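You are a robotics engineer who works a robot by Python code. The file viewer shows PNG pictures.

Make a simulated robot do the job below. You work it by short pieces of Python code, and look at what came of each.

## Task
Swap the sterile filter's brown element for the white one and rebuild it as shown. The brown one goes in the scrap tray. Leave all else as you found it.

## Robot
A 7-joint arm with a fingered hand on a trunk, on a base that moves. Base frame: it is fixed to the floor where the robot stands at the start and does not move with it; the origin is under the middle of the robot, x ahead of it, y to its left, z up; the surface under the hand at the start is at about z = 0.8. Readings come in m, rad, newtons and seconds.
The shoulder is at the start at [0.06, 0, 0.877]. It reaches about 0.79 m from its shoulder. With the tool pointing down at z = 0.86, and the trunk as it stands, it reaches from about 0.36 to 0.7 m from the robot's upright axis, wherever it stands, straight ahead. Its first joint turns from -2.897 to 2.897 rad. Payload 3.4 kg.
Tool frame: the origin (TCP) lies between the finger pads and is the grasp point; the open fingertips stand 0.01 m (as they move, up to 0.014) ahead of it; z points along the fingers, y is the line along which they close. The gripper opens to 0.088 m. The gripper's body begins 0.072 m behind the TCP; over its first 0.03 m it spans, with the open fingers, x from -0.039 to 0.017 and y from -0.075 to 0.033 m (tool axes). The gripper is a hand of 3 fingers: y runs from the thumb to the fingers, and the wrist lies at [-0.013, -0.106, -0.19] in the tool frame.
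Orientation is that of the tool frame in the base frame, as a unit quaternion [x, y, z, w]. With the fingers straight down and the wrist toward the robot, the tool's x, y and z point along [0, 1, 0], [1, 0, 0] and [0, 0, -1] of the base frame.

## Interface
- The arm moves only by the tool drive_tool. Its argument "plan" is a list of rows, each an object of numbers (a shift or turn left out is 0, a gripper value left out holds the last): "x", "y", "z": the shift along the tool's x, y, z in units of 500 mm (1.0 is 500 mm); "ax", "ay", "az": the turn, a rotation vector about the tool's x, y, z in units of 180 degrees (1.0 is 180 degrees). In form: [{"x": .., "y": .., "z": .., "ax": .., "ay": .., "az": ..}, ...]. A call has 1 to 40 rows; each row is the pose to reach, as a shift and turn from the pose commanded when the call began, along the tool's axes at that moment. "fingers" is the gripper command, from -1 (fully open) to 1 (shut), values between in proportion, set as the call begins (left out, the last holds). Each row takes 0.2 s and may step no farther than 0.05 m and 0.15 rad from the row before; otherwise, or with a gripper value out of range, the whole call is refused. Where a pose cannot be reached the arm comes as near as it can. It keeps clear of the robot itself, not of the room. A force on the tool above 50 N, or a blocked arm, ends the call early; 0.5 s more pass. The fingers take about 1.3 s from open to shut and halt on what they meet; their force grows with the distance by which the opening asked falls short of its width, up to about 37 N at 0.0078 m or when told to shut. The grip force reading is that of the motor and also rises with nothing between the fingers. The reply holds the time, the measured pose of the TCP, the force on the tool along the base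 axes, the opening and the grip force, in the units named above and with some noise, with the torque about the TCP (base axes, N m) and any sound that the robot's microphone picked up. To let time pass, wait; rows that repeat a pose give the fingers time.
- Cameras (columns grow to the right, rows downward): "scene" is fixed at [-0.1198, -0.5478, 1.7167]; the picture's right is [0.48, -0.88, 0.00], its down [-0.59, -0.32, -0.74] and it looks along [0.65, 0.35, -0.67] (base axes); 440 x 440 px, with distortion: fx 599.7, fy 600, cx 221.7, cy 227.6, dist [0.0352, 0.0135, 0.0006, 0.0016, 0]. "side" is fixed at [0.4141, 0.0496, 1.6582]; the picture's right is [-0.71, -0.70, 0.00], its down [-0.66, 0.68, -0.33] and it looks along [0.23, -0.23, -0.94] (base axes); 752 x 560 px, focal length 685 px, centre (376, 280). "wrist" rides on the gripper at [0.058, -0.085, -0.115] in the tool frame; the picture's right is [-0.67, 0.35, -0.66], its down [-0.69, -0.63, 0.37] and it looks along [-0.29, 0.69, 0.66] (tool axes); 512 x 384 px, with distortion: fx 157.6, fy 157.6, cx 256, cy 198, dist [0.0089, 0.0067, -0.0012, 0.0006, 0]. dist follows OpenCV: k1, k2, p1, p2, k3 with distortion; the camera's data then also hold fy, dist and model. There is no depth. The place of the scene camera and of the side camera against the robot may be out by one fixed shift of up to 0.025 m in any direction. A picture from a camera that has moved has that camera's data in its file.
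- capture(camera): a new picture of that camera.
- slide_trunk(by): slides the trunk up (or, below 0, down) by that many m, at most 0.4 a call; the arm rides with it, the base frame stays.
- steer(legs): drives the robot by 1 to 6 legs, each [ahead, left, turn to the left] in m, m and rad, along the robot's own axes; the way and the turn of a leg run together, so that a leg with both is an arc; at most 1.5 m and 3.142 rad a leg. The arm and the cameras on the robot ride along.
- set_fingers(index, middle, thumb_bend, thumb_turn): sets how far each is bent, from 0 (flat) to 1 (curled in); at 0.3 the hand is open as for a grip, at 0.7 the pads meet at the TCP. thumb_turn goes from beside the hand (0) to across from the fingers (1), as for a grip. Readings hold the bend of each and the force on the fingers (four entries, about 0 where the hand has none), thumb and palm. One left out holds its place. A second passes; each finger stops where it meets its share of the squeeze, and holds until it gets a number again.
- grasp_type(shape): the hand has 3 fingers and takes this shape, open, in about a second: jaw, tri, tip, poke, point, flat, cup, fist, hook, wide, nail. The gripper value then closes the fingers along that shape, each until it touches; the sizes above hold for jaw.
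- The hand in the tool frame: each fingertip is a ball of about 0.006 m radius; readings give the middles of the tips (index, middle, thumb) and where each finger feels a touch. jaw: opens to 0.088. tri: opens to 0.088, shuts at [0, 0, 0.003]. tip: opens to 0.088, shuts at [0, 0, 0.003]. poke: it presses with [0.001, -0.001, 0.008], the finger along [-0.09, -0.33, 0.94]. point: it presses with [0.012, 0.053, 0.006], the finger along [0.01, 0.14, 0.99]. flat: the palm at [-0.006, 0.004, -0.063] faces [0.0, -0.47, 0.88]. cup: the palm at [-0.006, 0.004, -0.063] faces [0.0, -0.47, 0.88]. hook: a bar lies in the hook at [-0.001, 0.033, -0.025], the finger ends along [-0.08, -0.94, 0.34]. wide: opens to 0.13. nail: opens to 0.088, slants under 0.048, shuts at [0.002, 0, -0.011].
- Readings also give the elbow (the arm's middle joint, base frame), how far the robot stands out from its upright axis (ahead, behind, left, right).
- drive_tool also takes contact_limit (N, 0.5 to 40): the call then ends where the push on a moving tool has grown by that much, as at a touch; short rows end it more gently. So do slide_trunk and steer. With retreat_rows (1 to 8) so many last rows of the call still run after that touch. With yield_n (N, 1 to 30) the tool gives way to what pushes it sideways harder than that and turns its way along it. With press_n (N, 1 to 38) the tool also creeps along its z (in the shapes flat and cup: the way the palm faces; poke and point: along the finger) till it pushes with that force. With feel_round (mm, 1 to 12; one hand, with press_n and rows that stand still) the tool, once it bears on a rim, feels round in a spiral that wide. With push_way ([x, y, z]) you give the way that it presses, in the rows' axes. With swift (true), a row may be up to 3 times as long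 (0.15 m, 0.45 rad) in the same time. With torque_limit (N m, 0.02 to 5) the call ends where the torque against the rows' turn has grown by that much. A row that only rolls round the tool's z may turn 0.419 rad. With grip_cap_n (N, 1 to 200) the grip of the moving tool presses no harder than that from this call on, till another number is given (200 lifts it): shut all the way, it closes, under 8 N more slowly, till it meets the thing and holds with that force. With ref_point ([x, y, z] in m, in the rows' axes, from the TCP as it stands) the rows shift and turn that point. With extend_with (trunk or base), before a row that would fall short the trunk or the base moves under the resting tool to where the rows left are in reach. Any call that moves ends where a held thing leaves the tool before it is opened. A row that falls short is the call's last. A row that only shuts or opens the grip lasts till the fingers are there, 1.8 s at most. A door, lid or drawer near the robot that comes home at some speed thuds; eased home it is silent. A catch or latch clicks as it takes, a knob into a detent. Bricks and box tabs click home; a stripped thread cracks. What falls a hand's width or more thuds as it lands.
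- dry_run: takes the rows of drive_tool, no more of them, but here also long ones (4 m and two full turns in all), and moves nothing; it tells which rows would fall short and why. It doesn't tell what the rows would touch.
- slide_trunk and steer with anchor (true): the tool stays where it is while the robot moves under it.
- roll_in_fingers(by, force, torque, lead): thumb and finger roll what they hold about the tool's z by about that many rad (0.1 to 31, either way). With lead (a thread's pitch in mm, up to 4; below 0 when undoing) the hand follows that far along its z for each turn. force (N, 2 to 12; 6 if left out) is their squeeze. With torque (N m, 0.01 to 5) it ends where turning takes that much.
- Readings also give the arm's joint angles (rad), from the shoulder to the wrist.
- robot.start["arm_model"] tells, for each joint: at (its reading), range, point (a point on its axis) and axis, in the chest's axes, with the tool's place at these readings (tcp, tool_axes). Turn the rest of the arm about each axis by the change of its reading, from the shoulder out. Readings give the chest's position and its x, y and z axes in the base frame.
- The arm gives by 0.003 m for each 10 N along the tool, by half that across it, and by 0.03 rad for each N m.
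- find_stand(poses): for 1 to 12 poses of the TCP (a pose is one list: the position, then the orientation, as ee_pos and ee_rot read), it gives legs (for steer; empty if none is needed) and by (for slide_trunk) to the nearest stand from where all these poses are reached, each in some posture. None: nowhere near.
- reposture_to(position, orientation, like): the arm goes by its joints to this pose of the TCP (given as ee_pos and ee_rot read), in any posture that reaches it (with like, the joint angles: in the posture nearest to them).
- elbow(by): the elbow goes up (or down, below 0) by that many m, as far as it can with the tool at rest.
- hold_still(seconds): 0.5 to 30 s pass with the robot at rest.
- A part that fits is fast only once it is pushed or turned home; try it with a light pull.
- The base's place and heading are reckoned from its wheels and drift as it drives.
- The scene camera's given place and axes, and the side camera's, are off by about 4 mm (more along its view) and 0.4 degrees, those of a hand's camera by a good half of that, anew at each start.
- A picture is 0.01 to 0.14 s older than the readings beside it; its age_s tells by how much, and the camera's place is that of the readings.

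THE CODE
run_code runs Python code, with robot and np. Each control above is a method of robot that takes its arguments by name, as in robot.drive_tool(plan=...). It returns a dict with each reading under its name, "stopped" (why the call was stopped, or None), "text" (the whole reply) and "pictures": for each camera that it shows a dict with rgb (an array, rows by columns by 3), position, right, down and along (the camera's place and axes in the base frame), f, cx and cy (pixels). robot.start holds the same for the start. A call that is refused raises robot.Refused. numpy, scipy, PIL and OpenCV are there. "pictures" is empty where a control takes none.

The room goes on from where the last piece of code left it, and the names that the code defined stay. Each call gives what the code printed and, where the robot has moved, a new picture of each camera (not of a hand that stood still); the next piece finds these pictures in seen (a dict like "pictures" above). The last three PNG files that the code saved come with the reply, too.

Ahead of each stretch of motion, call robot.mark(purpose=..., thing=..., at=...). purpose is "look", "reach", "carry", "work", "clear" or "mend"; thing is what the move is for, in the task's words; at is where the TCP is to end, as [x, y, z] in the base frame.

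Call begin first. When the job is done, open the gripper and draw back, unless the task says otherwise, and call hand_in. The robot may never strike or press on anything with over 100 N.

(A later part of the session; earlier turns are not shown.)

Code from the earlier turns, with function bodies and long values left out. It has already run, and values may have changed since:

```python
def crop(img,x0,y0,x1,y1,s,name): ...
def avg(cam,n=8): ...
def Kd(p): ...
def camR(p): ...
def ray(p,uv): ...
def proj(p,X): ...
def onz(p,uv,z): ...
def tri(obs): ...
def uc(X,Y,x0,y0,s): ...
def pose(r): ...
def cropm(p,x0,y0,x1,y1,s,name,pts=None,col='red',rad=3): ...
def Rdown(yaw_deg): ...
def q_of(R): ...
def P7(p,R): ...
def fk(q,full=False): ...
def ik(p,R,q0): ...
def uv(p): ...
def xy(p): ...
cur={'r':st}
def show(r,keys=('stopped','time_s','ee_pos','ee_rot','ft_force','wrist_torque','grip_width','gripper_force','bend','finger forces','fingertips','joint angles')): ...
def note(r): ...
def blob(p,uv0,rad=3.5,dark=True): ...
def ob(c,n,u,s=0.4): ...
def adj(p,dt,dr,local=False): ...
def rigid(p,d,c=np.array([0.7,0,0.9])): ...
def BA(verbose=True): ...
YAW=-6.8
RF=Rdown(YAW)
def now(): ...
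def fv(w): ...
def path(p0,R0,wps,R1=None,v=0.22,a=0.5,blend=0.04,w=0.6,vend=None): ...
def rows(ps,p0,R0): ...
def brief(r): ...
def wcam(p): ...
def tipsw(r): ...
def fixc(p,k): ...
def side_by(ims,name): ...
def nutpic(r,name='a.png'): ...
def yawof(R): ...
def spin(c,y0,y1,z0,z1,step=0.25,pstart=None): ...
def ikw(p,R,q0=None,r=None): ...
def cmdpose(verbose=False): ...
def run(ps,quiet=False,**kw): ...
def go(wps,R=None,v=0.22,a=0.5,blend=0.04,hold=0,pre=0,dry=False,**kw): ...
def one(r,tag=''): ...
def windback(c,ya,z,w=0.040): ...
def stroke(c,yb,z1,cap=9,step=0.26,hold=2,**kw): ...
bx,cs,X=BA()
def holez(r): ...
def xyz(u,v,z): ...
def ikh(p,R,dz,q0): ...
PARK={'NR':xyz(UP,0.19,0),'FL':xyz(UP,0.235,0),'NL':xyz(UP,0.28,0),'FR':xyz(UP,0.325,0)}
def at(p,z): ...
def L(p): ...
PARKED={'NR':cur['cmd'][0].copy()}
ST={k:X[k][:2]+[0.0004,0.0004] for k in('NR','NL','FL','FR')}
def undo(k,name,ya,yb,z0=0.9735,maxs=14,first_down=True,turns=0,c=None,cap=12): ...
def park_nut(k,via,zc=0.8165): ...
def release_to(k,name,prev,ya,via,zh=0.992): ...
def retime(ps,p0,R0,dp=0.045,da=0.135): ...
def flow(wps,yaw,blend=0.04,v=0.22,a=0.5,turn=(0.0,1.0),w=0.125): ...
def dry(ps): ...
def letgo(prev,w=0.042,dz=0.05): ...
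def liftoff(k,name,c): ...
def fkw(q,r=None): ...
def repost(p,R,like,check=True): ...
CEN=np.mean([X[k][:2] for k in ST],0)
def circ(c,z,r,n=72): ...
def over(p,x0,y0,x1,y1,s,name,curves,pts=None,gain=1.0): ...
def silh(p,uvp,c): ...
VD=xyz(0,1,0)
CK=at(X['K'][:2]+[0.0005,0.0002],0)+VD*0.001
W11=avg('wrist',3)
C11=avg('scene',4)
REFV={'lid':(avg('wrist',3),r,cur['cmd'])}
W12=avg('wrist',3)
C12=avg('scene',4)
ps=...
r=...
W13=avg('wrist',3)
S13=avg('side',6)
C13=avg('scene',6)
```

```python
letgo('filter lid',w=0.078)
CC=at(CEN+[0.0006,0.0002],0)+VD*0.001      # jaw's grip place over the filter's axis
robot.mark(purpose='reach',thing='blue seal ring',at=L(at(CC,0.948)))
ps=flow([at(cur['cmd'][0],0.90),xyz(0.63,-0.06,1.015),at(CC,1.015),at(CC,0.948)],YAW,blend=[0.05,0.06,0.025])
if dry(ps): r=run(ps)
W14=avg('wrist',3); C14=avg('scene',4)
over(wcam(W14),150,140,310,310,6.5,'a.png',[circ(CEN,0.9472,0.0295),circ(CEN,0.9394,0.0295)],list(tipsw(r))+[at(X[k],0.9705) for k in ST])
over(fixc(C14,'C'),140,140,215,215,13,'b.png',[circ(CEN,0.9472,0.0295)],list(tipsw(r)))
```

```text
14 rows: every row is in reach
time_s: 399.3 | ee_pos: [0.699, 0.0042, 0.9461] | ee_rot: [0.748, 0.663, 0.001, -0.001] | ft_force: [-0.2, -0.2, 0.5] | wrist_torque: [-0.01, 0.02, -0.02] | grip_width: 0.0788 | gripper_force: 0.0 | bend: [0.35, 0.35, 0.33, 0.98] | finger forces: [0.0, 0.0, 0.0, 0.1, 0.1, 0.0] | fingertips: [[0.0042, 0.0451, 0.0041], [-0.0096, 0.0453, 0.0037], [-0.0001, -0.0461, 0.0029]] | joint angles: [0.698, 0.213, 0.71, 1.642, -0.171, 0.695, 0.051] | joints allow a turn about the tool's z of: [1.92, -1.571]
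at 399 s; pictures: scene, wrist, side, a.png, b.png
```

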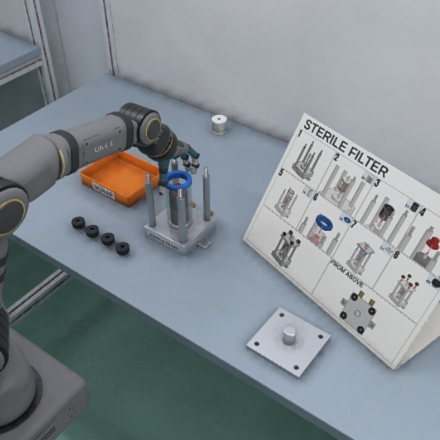

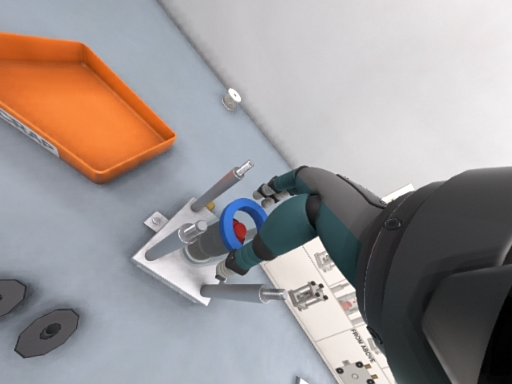

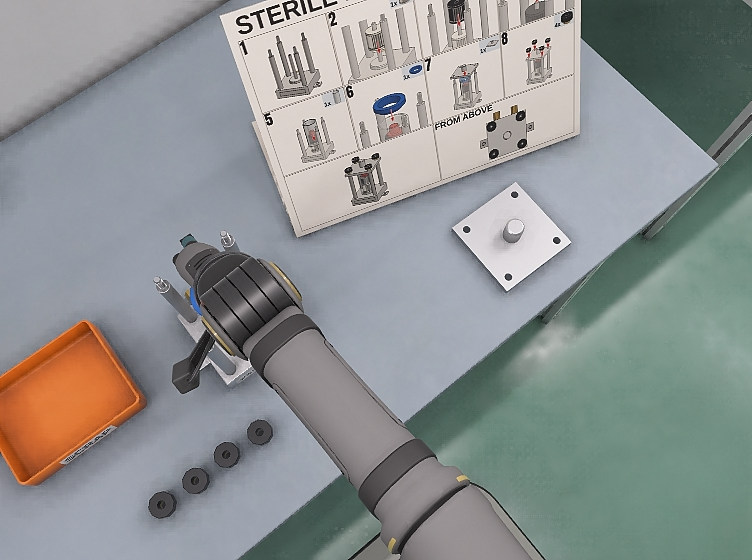

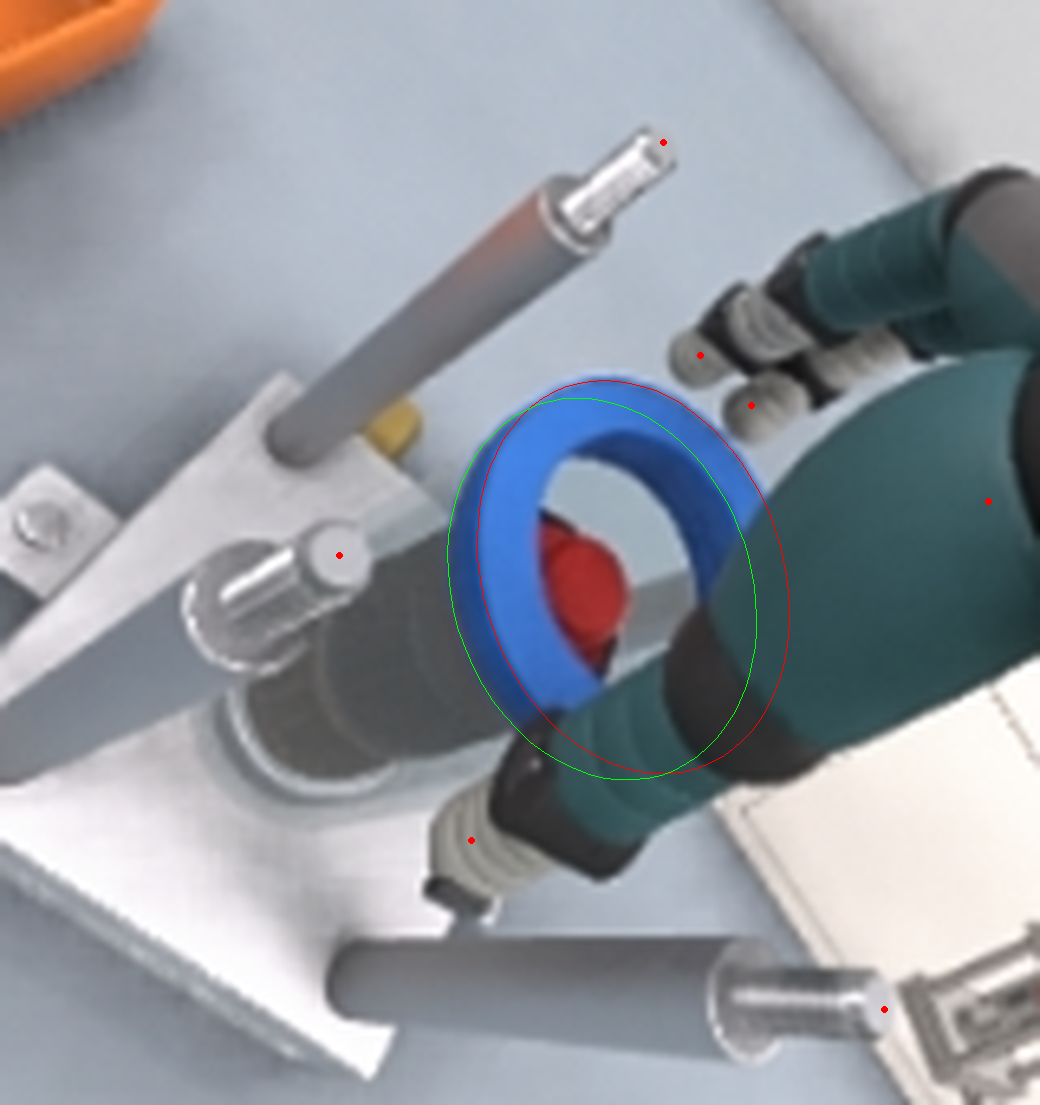

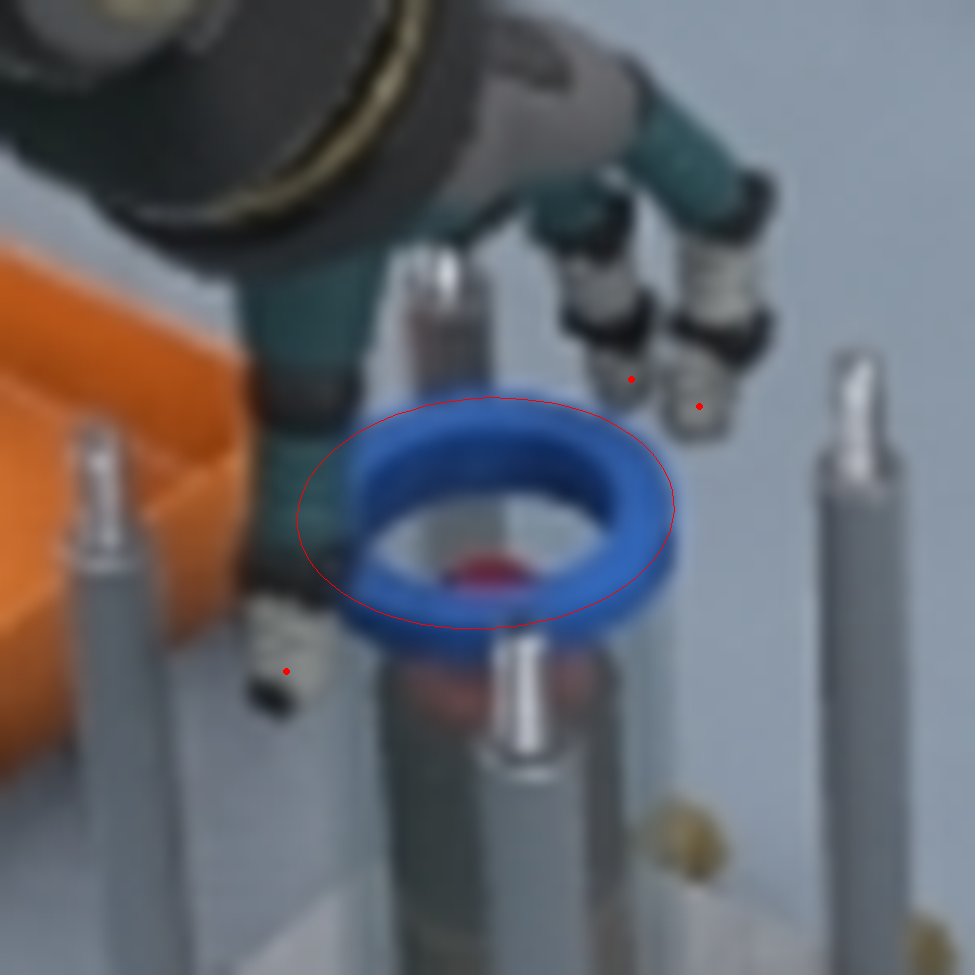

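```python
g=at(CC-VD*0.0007,0.9495)
r=run([(g,RF)]*3,fingers=1,grip_cap_n=7)
REFV['ring']=(avg('wrist',3),r,cur['cmd'])
PARK['ring']=xyz(0.595,-0.155,0)
robot.mark(purpose='carry',thing='blue seal ring',at=L(at(PARK['ring'],0.815)))
r=go([at(g,0.972)],v=0.04,contact_limit=6,hold=2)
W15=avg('wrist',3); C15=avg('scene',4); REFV['ringup']=(W15,r,cur['cmd'])
side_by([cropm(REFV['ring'][0],160,160,300,300,5.5,None),cropm(W15,160,160,300,300,5.5,None)],'a.png')
cropm(C15,135,130,220,250,9,'b.png')
```

```text
time_s: 400.6 | ee_pos: [0.699, 0.0029, 0.9481] | ee_rot: [0.748, 0.663, 0.001, -0.001] | ft_force: [0.3, -0.1, 0.4] | mean force: [-0.1, -0.15, 0.19] | wrist_torque: [0.0, 0.0, 0.0] | grip_width: 0.0571 | gripper_force: 3.3 | bend: [0.46, 0.46, 0.42, 0.99] | finger forces: [0.8, 1.0, 0.0, 0.0, 1.3, 0.1] | fingertips: [[0.0056, 0.0322, 0.0039], [-0.0098, 0.0315, 0.0037], [0.0, -0.0359, 0.0032]] | touch: [[0.004, 0.0265, 0.004], [-0.0085, 0.0273, 0.0037], [-0.0021, -0.0311, 0.0026]] | joint angles: [0.702, 0.209, 0.712, 1.641, -0.166, 0.698, 0.045] | joints allow a turn about the tool's z of: [1.92, -1.745]
time_s: 402.2 | ee_pos: [0.6997, 0.0014, 0.9723] | ee_rot: [0.748, 0.663, 0.001, -0.001] | ft_force: [0.3, -0.2, -0.7] | mean force: [0.02, 0.23, -0.37] | wrist_torque: [0.0, 0.02, 0.01] | grip_width: 0.0547 | gripper_force: 6.8 | bend: [0.47, 0.47, 0.44, 0.99] | finger forces: [3.9, 2.8, 0.1, 0.0, 6.1, 0.0] | fingertips: [[0.005, 0.0313, 0.0041], [-0.0094, 0.0311, 0.0045], [0.0, -0.0353, 0.0034]] | touch: [[0.0037, 0.0269, 0.0045], [-0.0082, 0.0267, 0.0035], [-0.0009, -0.0316, 0.003]] | joint angles: [0.763, 0.215, 0.791, 1.573, -0.185, 0.773, 0.056] | joints allow a turn about the tool's z of: [1.745, -1.571]
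at 402 s; pictures: scene, wrist, side, a.png, b.png
```

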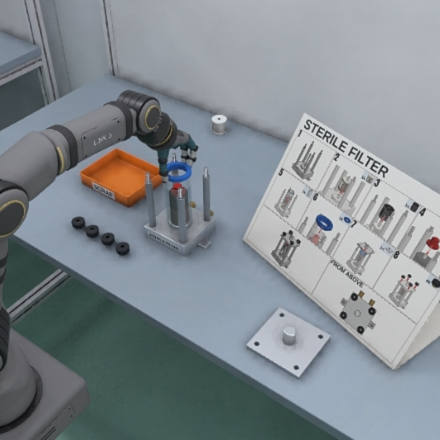

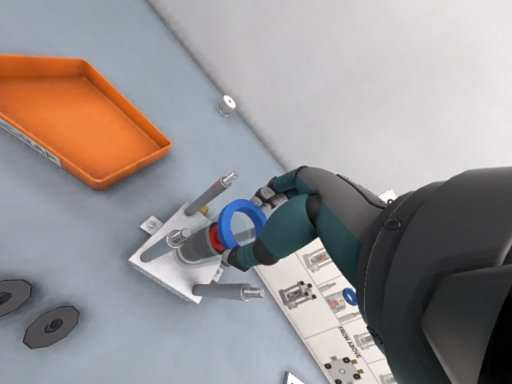

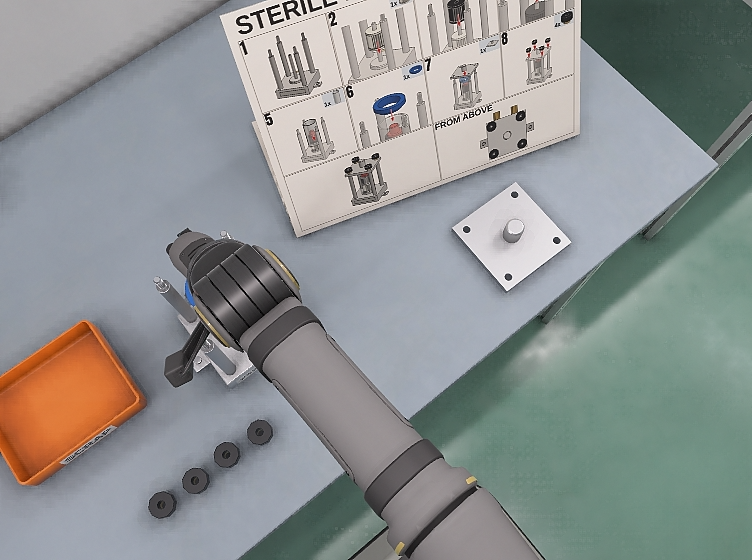

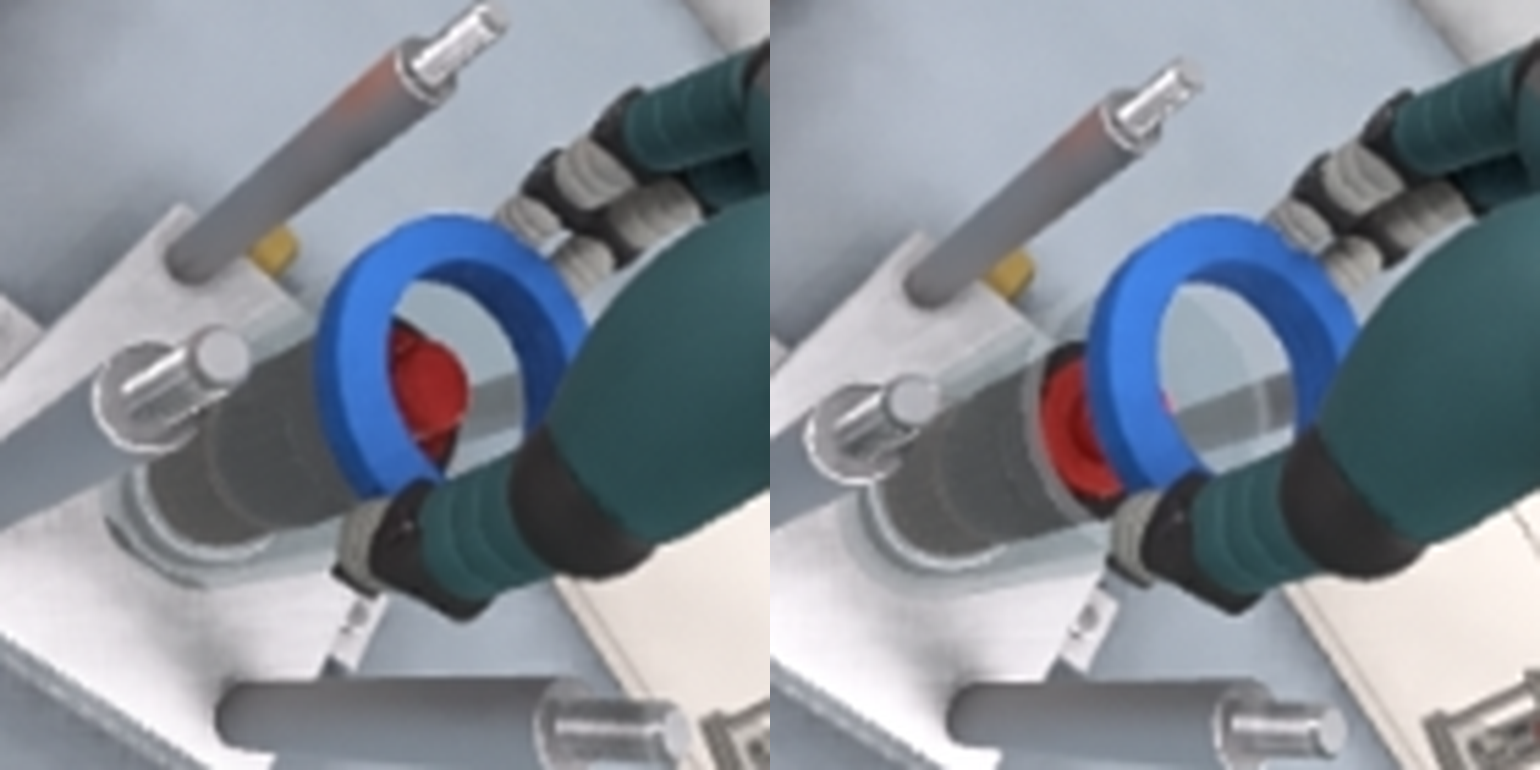

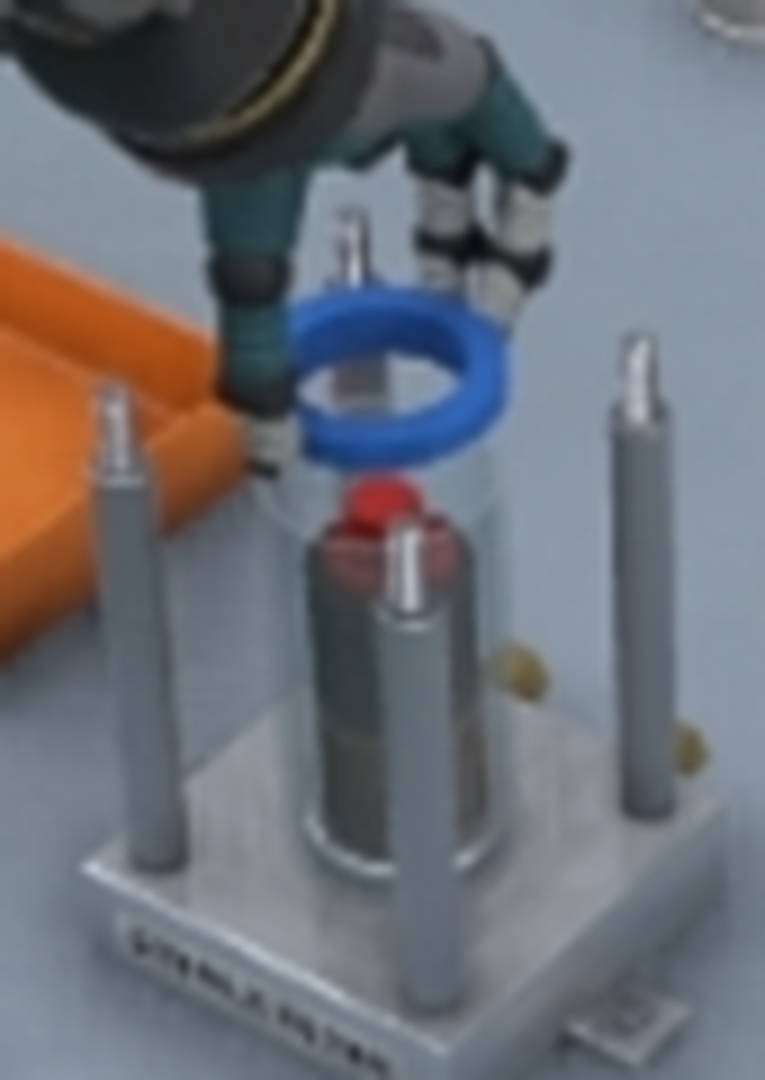

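```python
def setdown(k,via,zc,blend=0.05,lim=2.5,v=0.2,yaw=YAW):
    ps=flow(via+[at(PARK[k],zc+0.005)],yaw,blend=blend,v=v,a=0.4)
    if not dry(ps): return False
    r=run(ps,quiet=True); one(r,'carry')
    if r['stopped']: return False
    r=go([at(PARK[k],zc-0.006)],R=Rdown(yaw),v=0.012,contact_limit=lim,quiet=True); one(r,'set'); PARKED[k]=cur['cmd'][0].copy(); print(PARKED[k],r['joint angles'])
    REFV[k+'park']=(avg('wrist',2),r,cur['cmd']); return bool(r['stopped'])
ok=setdown('ring',[at(g,1.012),xyz(0.62,-0.08,1.01),at(PARK['ring'],0.92)],0.8145,blend=[0.018,0.05,0.05])
side_by([cropm(W15,160,160,300,300,5.5,None),cropm(REFV['ringpark'][0],160,160,300,300,5.5,None)],'a.png')
S16=avg('side',6); C16=avg('scene',6)
side_by([over(fixc(S16,'S'),170,245,280,360,7,None,[circ(CEN,0.9394,0.0295),circ(CEN,0.829,0.0295)]),over(fixc(C16,'C'),145,160,215,250,9,None,[circ(CEN,0.9394,0.0295),circ(CEN,0.829,0.0295)])],'b.png')
```

```text
14 rows: every row is in reach
carry t 405.6 p [ 0.5713 -0.227   0.8177] yaw -6.8 F [-0.2, -1.1, 0.1] Tz 0.03 w 0.0515 ff [3.3, 2.7, 0.0, 0.1, 5.9, 0.0] touch [[0.0044, 0.0271, 0.0031], [-0.0092, 0.0263, 0.0036], [-0.002, -0.0307, 0.0021]]  
set t 407.2 p [ 0.5712 -0.2268  0.8129] yaw -6.8 F [0.8, -1.0, 2.7] Tz 0.0 w 0.0515 ff [3.6, 3.0, 0.1, 0.0, 5.8, 0.0] touch [[0.0038, 0.027, 0.0024], [-0.0088, 0.0271, 0.003], [-0.0023, -0.0307, 0.0015]] stopped in row 5: the force on the tool changed by as much as was asked; the commanded pose now lies on the row's line, as far along as the tool got 
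[ 0.5719 -0.2264  0.8128] [1.292, 0.428, 0.625, 1.838, 0.401, 0.503, -1.08]
at 407 s; pictures: scene, wrist, side, a.png, b.png
```

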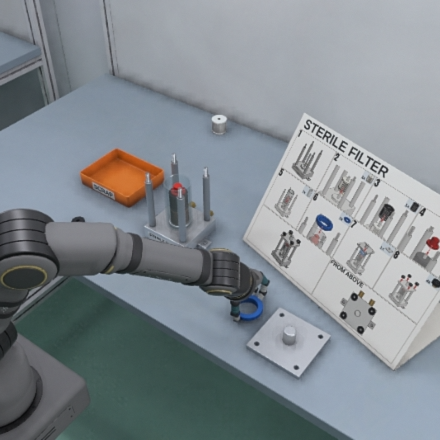

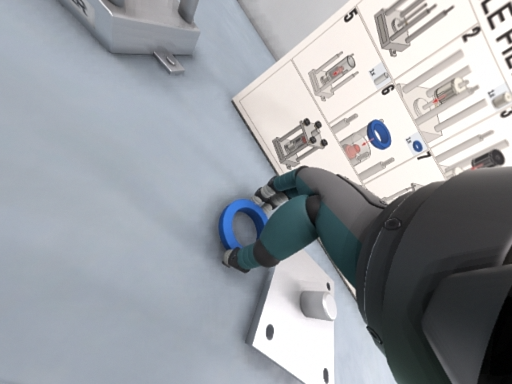

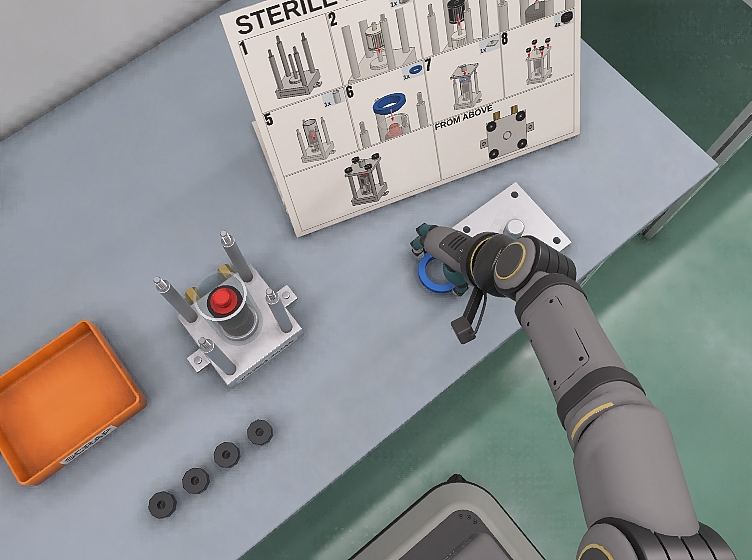

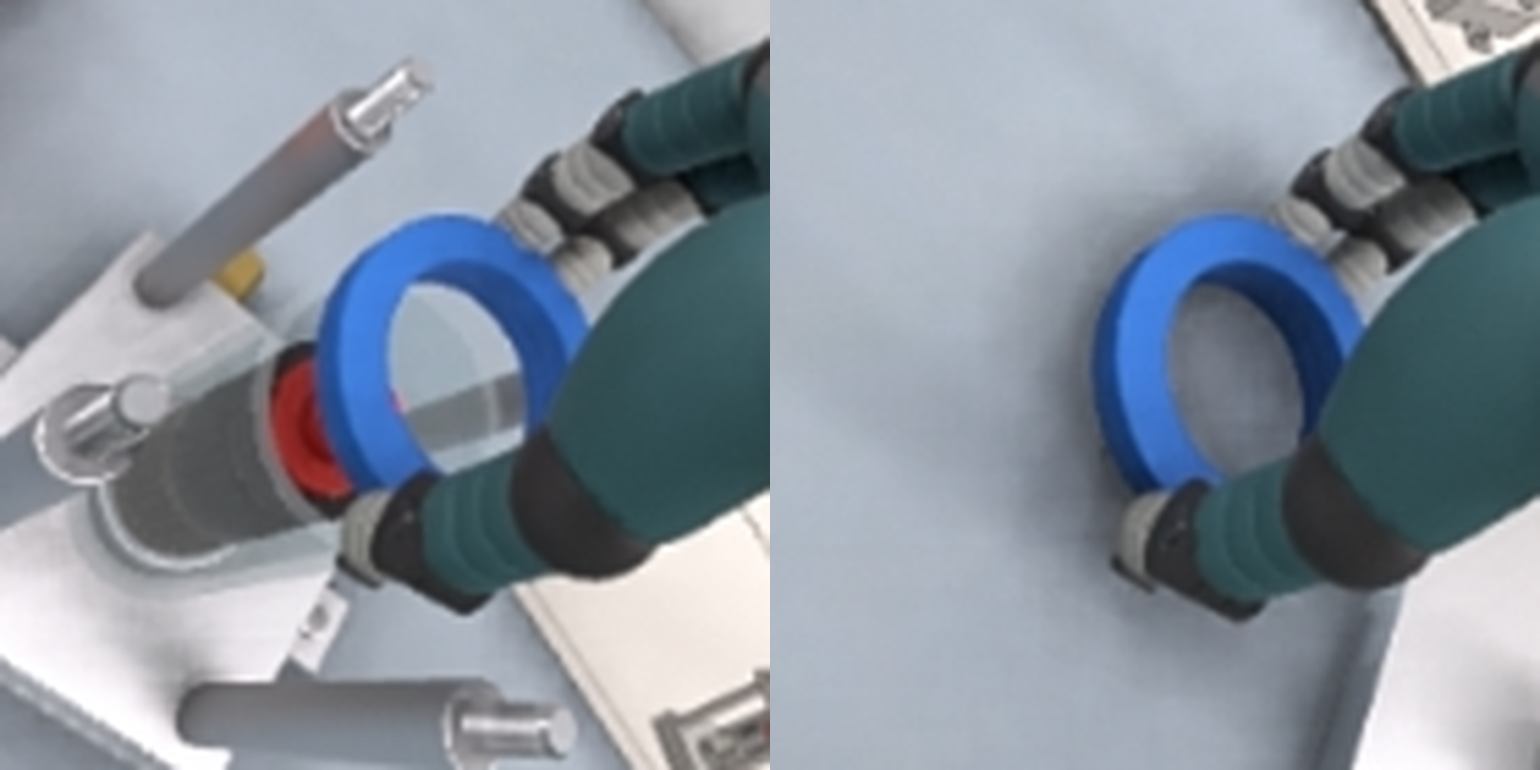

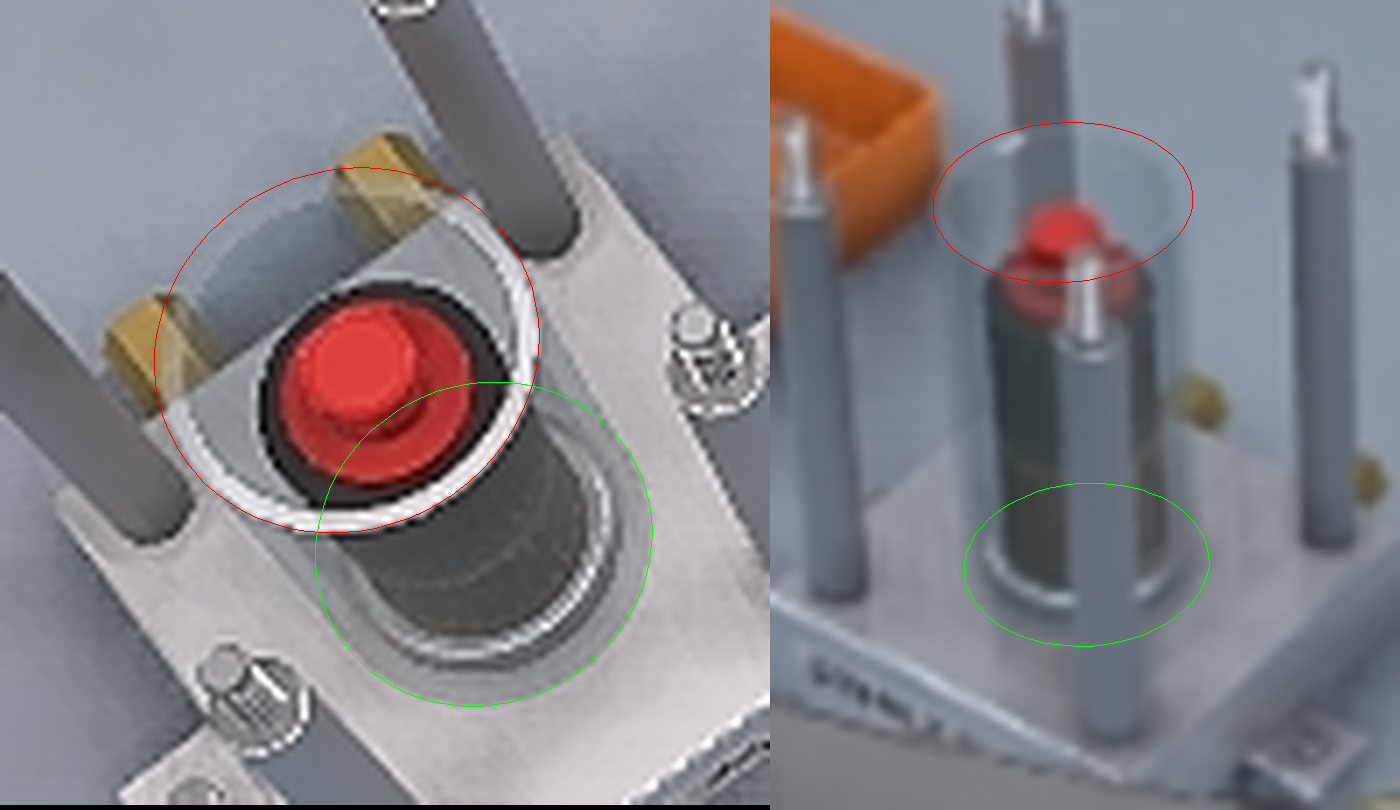

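```python
letgo('blue seal ring',w=0.076)
GB=at(CEN+[0.0012,0.0],0.926)+VD*0.0008
robot.mark(purpose='reach',thing='clear bowl',at=L(GB))
ps=flow([at(cur['cmd'][0],0.90),xyz(0.63,-0.04,1.015),at(GB,1.015),at(GB,0.96),GB],YAW,blend=[0.05,0.05,0.025,0.005],a=0.35)
if dry(ps): r=run(ps)
r=run([cur['cmd']]*3,fingers=1,grip_cap_n=10)
REFV['bowl']=(avg('wrist',3),r,cur['cmd'])
PARK['bowl']=xyz(0.60,-0.07,0)
robot.mark(purpose='carry',thing='clear bowl',at=L(at(PARK['bowl'],0.897)))
r=go([at(GB,0.941)],v=0.03,contact_limit=6,hold=2)
W17=avg('wrist',3); C17=avg('scene',6); REFV['bowlup']=(W17,r,cur['cmd'])
side_by([cropm(REFV['bowl'][0],160,160,300,300,5.5,None),cropm(W17,160,160,300,300,5.5,None)],'a.png')
over(fixc(C17,'C'),135,140,220,250,10,'b.png',[circ(CEN,0.9394+0.015,0.0285),circ(CEN,0.829+0.015,0.0285)])
```

```text
14 rows: every row is in reach
time_s: 411.9 | ee_pos: [0.6983, 0.0011, 0.9261] | ee_rot: [0.748, 0.664, 0.001, 0.0] | ft_force: [0.5, -0.3, -0.7] | wrist_torque: [-0.01, -0.05, 0.0] | grip_width: 0.0756 | gripper_force: 0.2 | bend: [0.36, 0.36, 0.36, 0.98] | finger forces: [0.1, 0.0, 0.0, 0.0, 0.0, 0.0] | fingertips: [[0.0049, 0.0435, 0.0028], [-0.0092, 0.0443, 0.0028], [0.0004, -0.0447, 0.0023]] | joint angles: [0.756, 0.232, 0.771, 1.696, -0.218, 0.637, 0.082] | joints allow a turn about the tool's z of: [1.92, -1.745]
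time_s: 413.8 | ee_pos: [0.6983, 0.0016, 0.9257] | ee_rot: [0.748, 0.664, 0.001, 0.0] | ft_force: [0.2, -0.4, -0.7] | mean force: [0.25, -0.03, -0.1] | wrist_torque: [-0.01, -0.02, 0.01] | grip_width: 0.0515 | gripper_force: 9.9 | bend: [0.46, 0.46, 0.47, 1.0] | finger forces: [6.6, 3.1, 0.0, 0.0, 9.2, 0.0] | fingertips: [[0.0052, 0.0322, 0.0051], [-0.0101, 0.0318, 0.0027], [-0.0005, -0.0323, 0.0031]] | touch: [[0.0044, 0.0279, 0.0037], [-0.0078, 0.0277, 0.0033], [0.0002, -0.0279, 0.0026]] | joint angles: [0.756, 0.232, 0.773, 1.698, -0.218, 0.635, 0.084] | joints allow a turn about the tool's z of: [1.92, -1.745]
time_s: 415.2 | ee_pos: [0.6987, 0.0023, 0.9407] | ee_rot: [0.748, 0.664, 0.001, 0.0] | ft_force: [-0.8, 0.1, -0.8] | mean force: [-0.04, -0.16, -0.95] | wrist_torque: [0.01, 0.0, 0.0] | grip_width: 0.051 | gripper_force: 10.2 | bend: [0.47, 0.47, 0.47, 1.0] | finger forces: [6.6, 2.9, 0.0, 0.1, 9.7, 0.0] | fingertips: [[0.0047, 0.0313, 0.0029], [-0.0101, 0.0318, 0.0027], [-0.0005, -0.0332, 0.0035]] | touch: [[0.0049, 0.0284, 0.0027], [-0.0073, 0.0275, 0.0035], [0.0, -0.0285, 0.0027]] | joint angles: [0.759, 0.223, 0.778, 1.66, -0.201, 0.681, 0.068] | joints allow a turn about the tool's z of: [1.92, -1.745]
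at 415 s; pictures: scene, wrist, side, a.png, b.png
```

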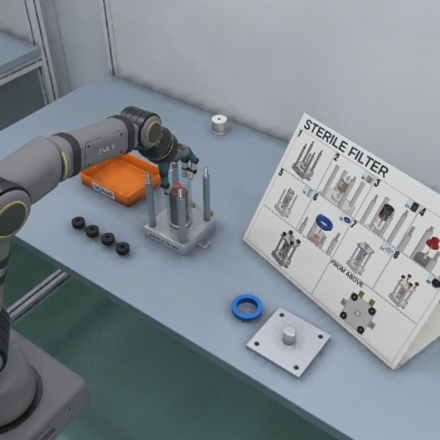

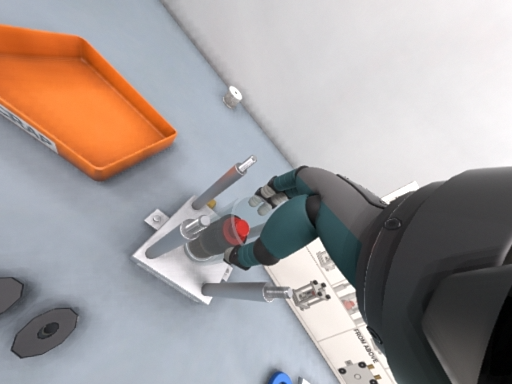

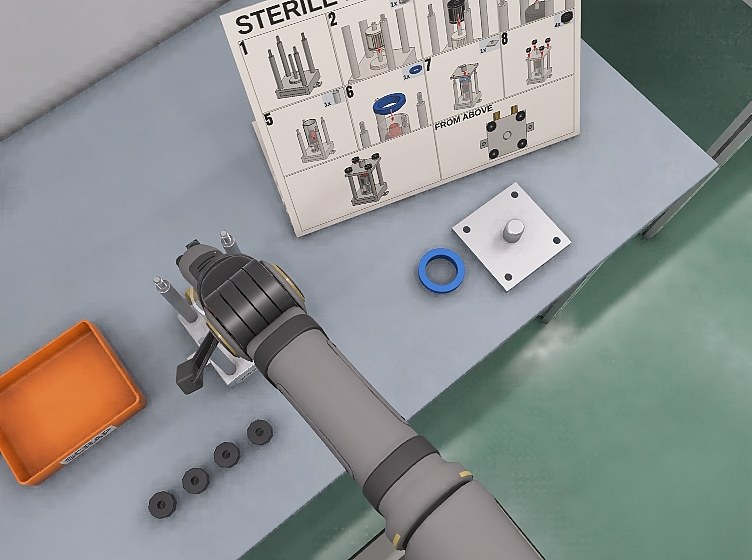

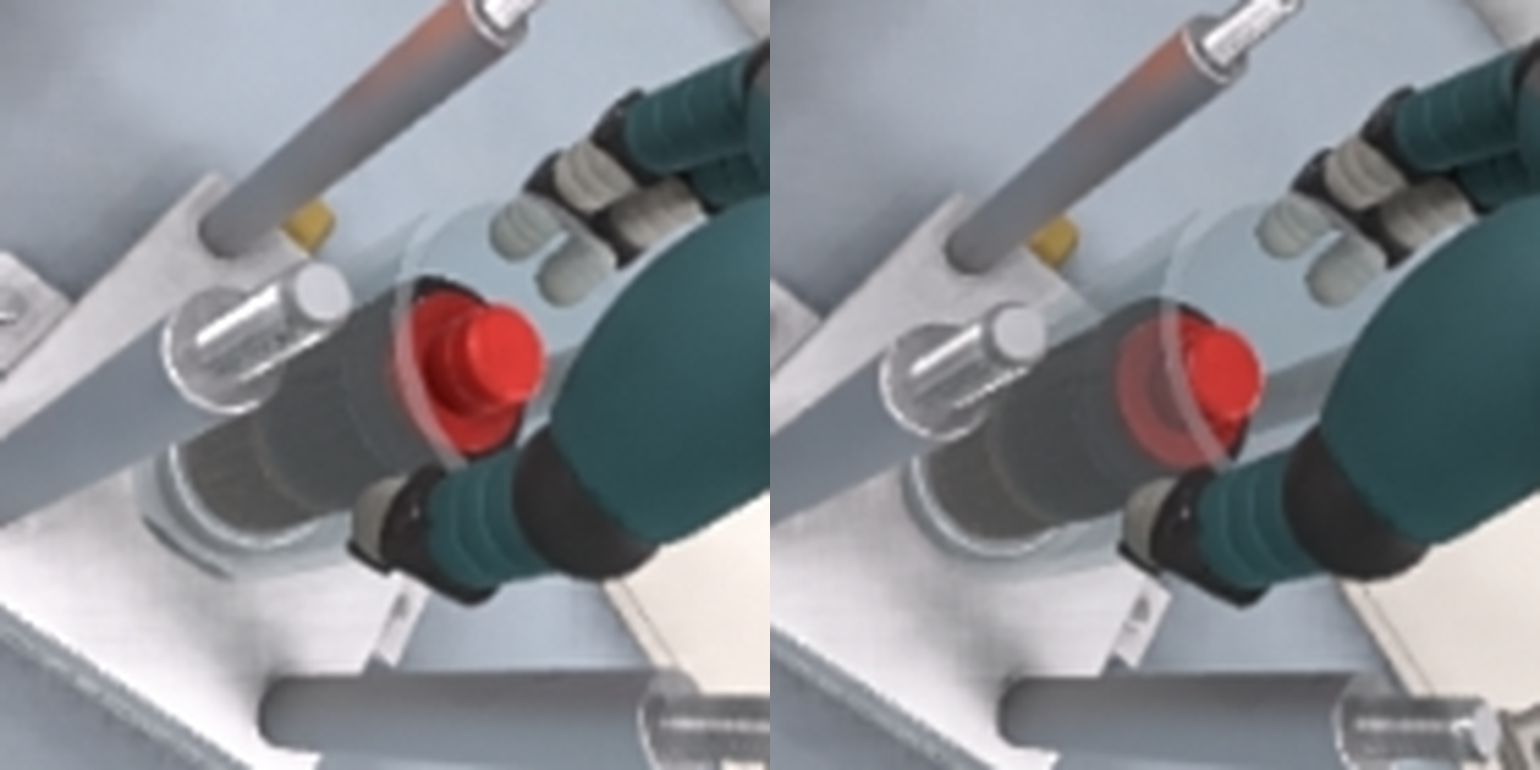

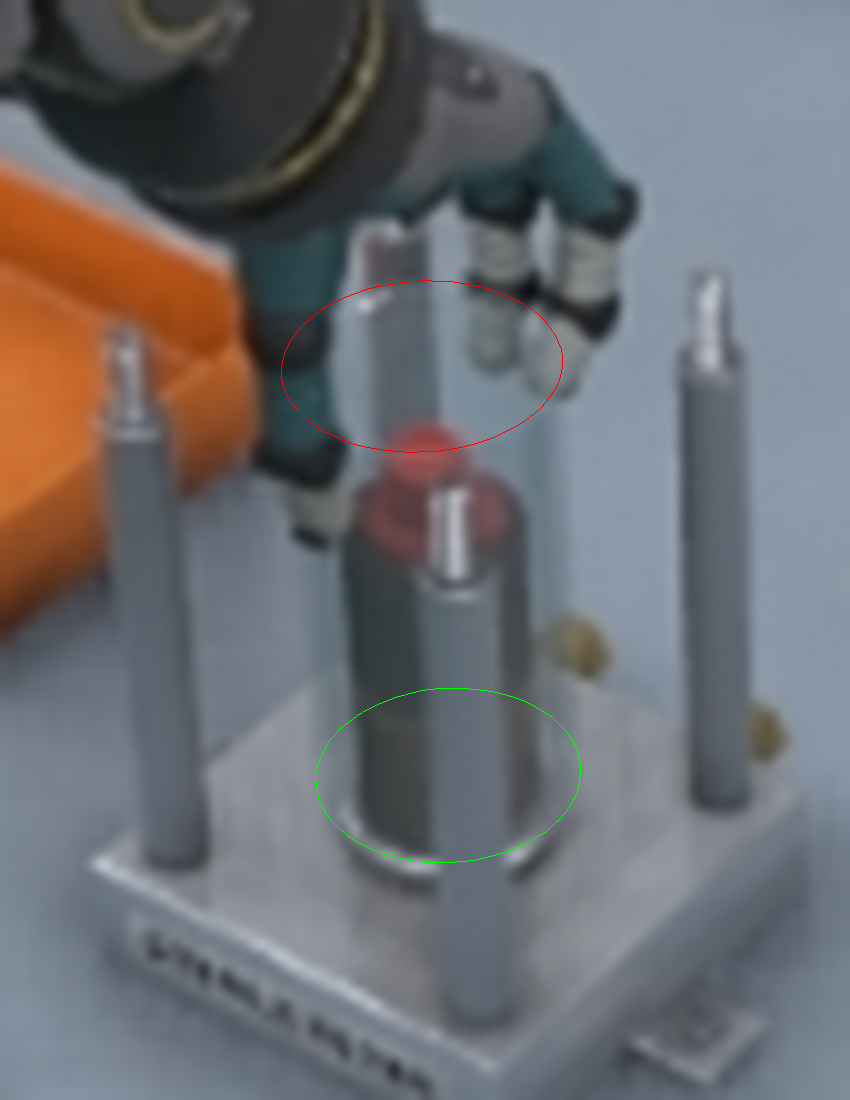

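```python
ok=setdown('bowl',[at(GB,1.10),xyz(0.62,-0.05,1.095),at(PARK['bowl'],0.99)],0.897,blend=[0.02,0.04,0.04],v=0.15)
side_by([cropm(W17,160,160,300,300,5.5,None),cropm(REFV['bowlpark'][0],160,160,300,300,5.5,None)],'a.png')
S18=avg('side',6); C18=avg('scene',6)
side_by([over(fixc(S18,'S'),170,245,280,360,7,None,[circ(CEN,0.931,0.008),circ(CEN,0.835,0.023)]),over(fixc(C18,'C'),145,160,215,250,9,None,[circ(CEN,0.931,0.008),circ(CEN,0.835,0.023)])],'b.png')
cropm(REFV['bowlpark'][0],60,0,300,170,5,'c.png')
```

```text
19 rows: every row is in reach
carry t 419.5 p [ 0.5863 -0.1429  0.9021] yaw -6.6 F [-0.4, -0.1, -1.1] Tz 0.0 w 0.051 ff [6.4, 3.0, 0.0, 0.0, 9.4, 0.0] touch [[0.0049, 0.0272, 0.0028], [-0.0076, 0.0286, 0.003], [-0.0002, -0.0303, 0.0028]]  
set t 421.1 p [ 0.5877 -0.1426  0.8963] yaw -6.6 F [0.3, -0.2, -0.2] Tz 0.01 w 0.0516 ff [6.3, 3.3, 0.0, 0.1, 9.7, 0.0] touch [[0.0048, 0.0274, 0.004], [-0.0074, 0.0281, 0.0044], [0.0, -0.0286, 0.0033]] stopped in row 5: the force on the tool changed by as much as was asked; the commanded pose now lies on the row's line, as far along as the tool got 
[ 0.5872 -0.1424  0.8958] [1.117, 0.068, 0.564, 1.939, 0.501, 0.646, -0.89]
at 421 s; pictures: scene, wrist, side, a.png, b.png, c.png
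```

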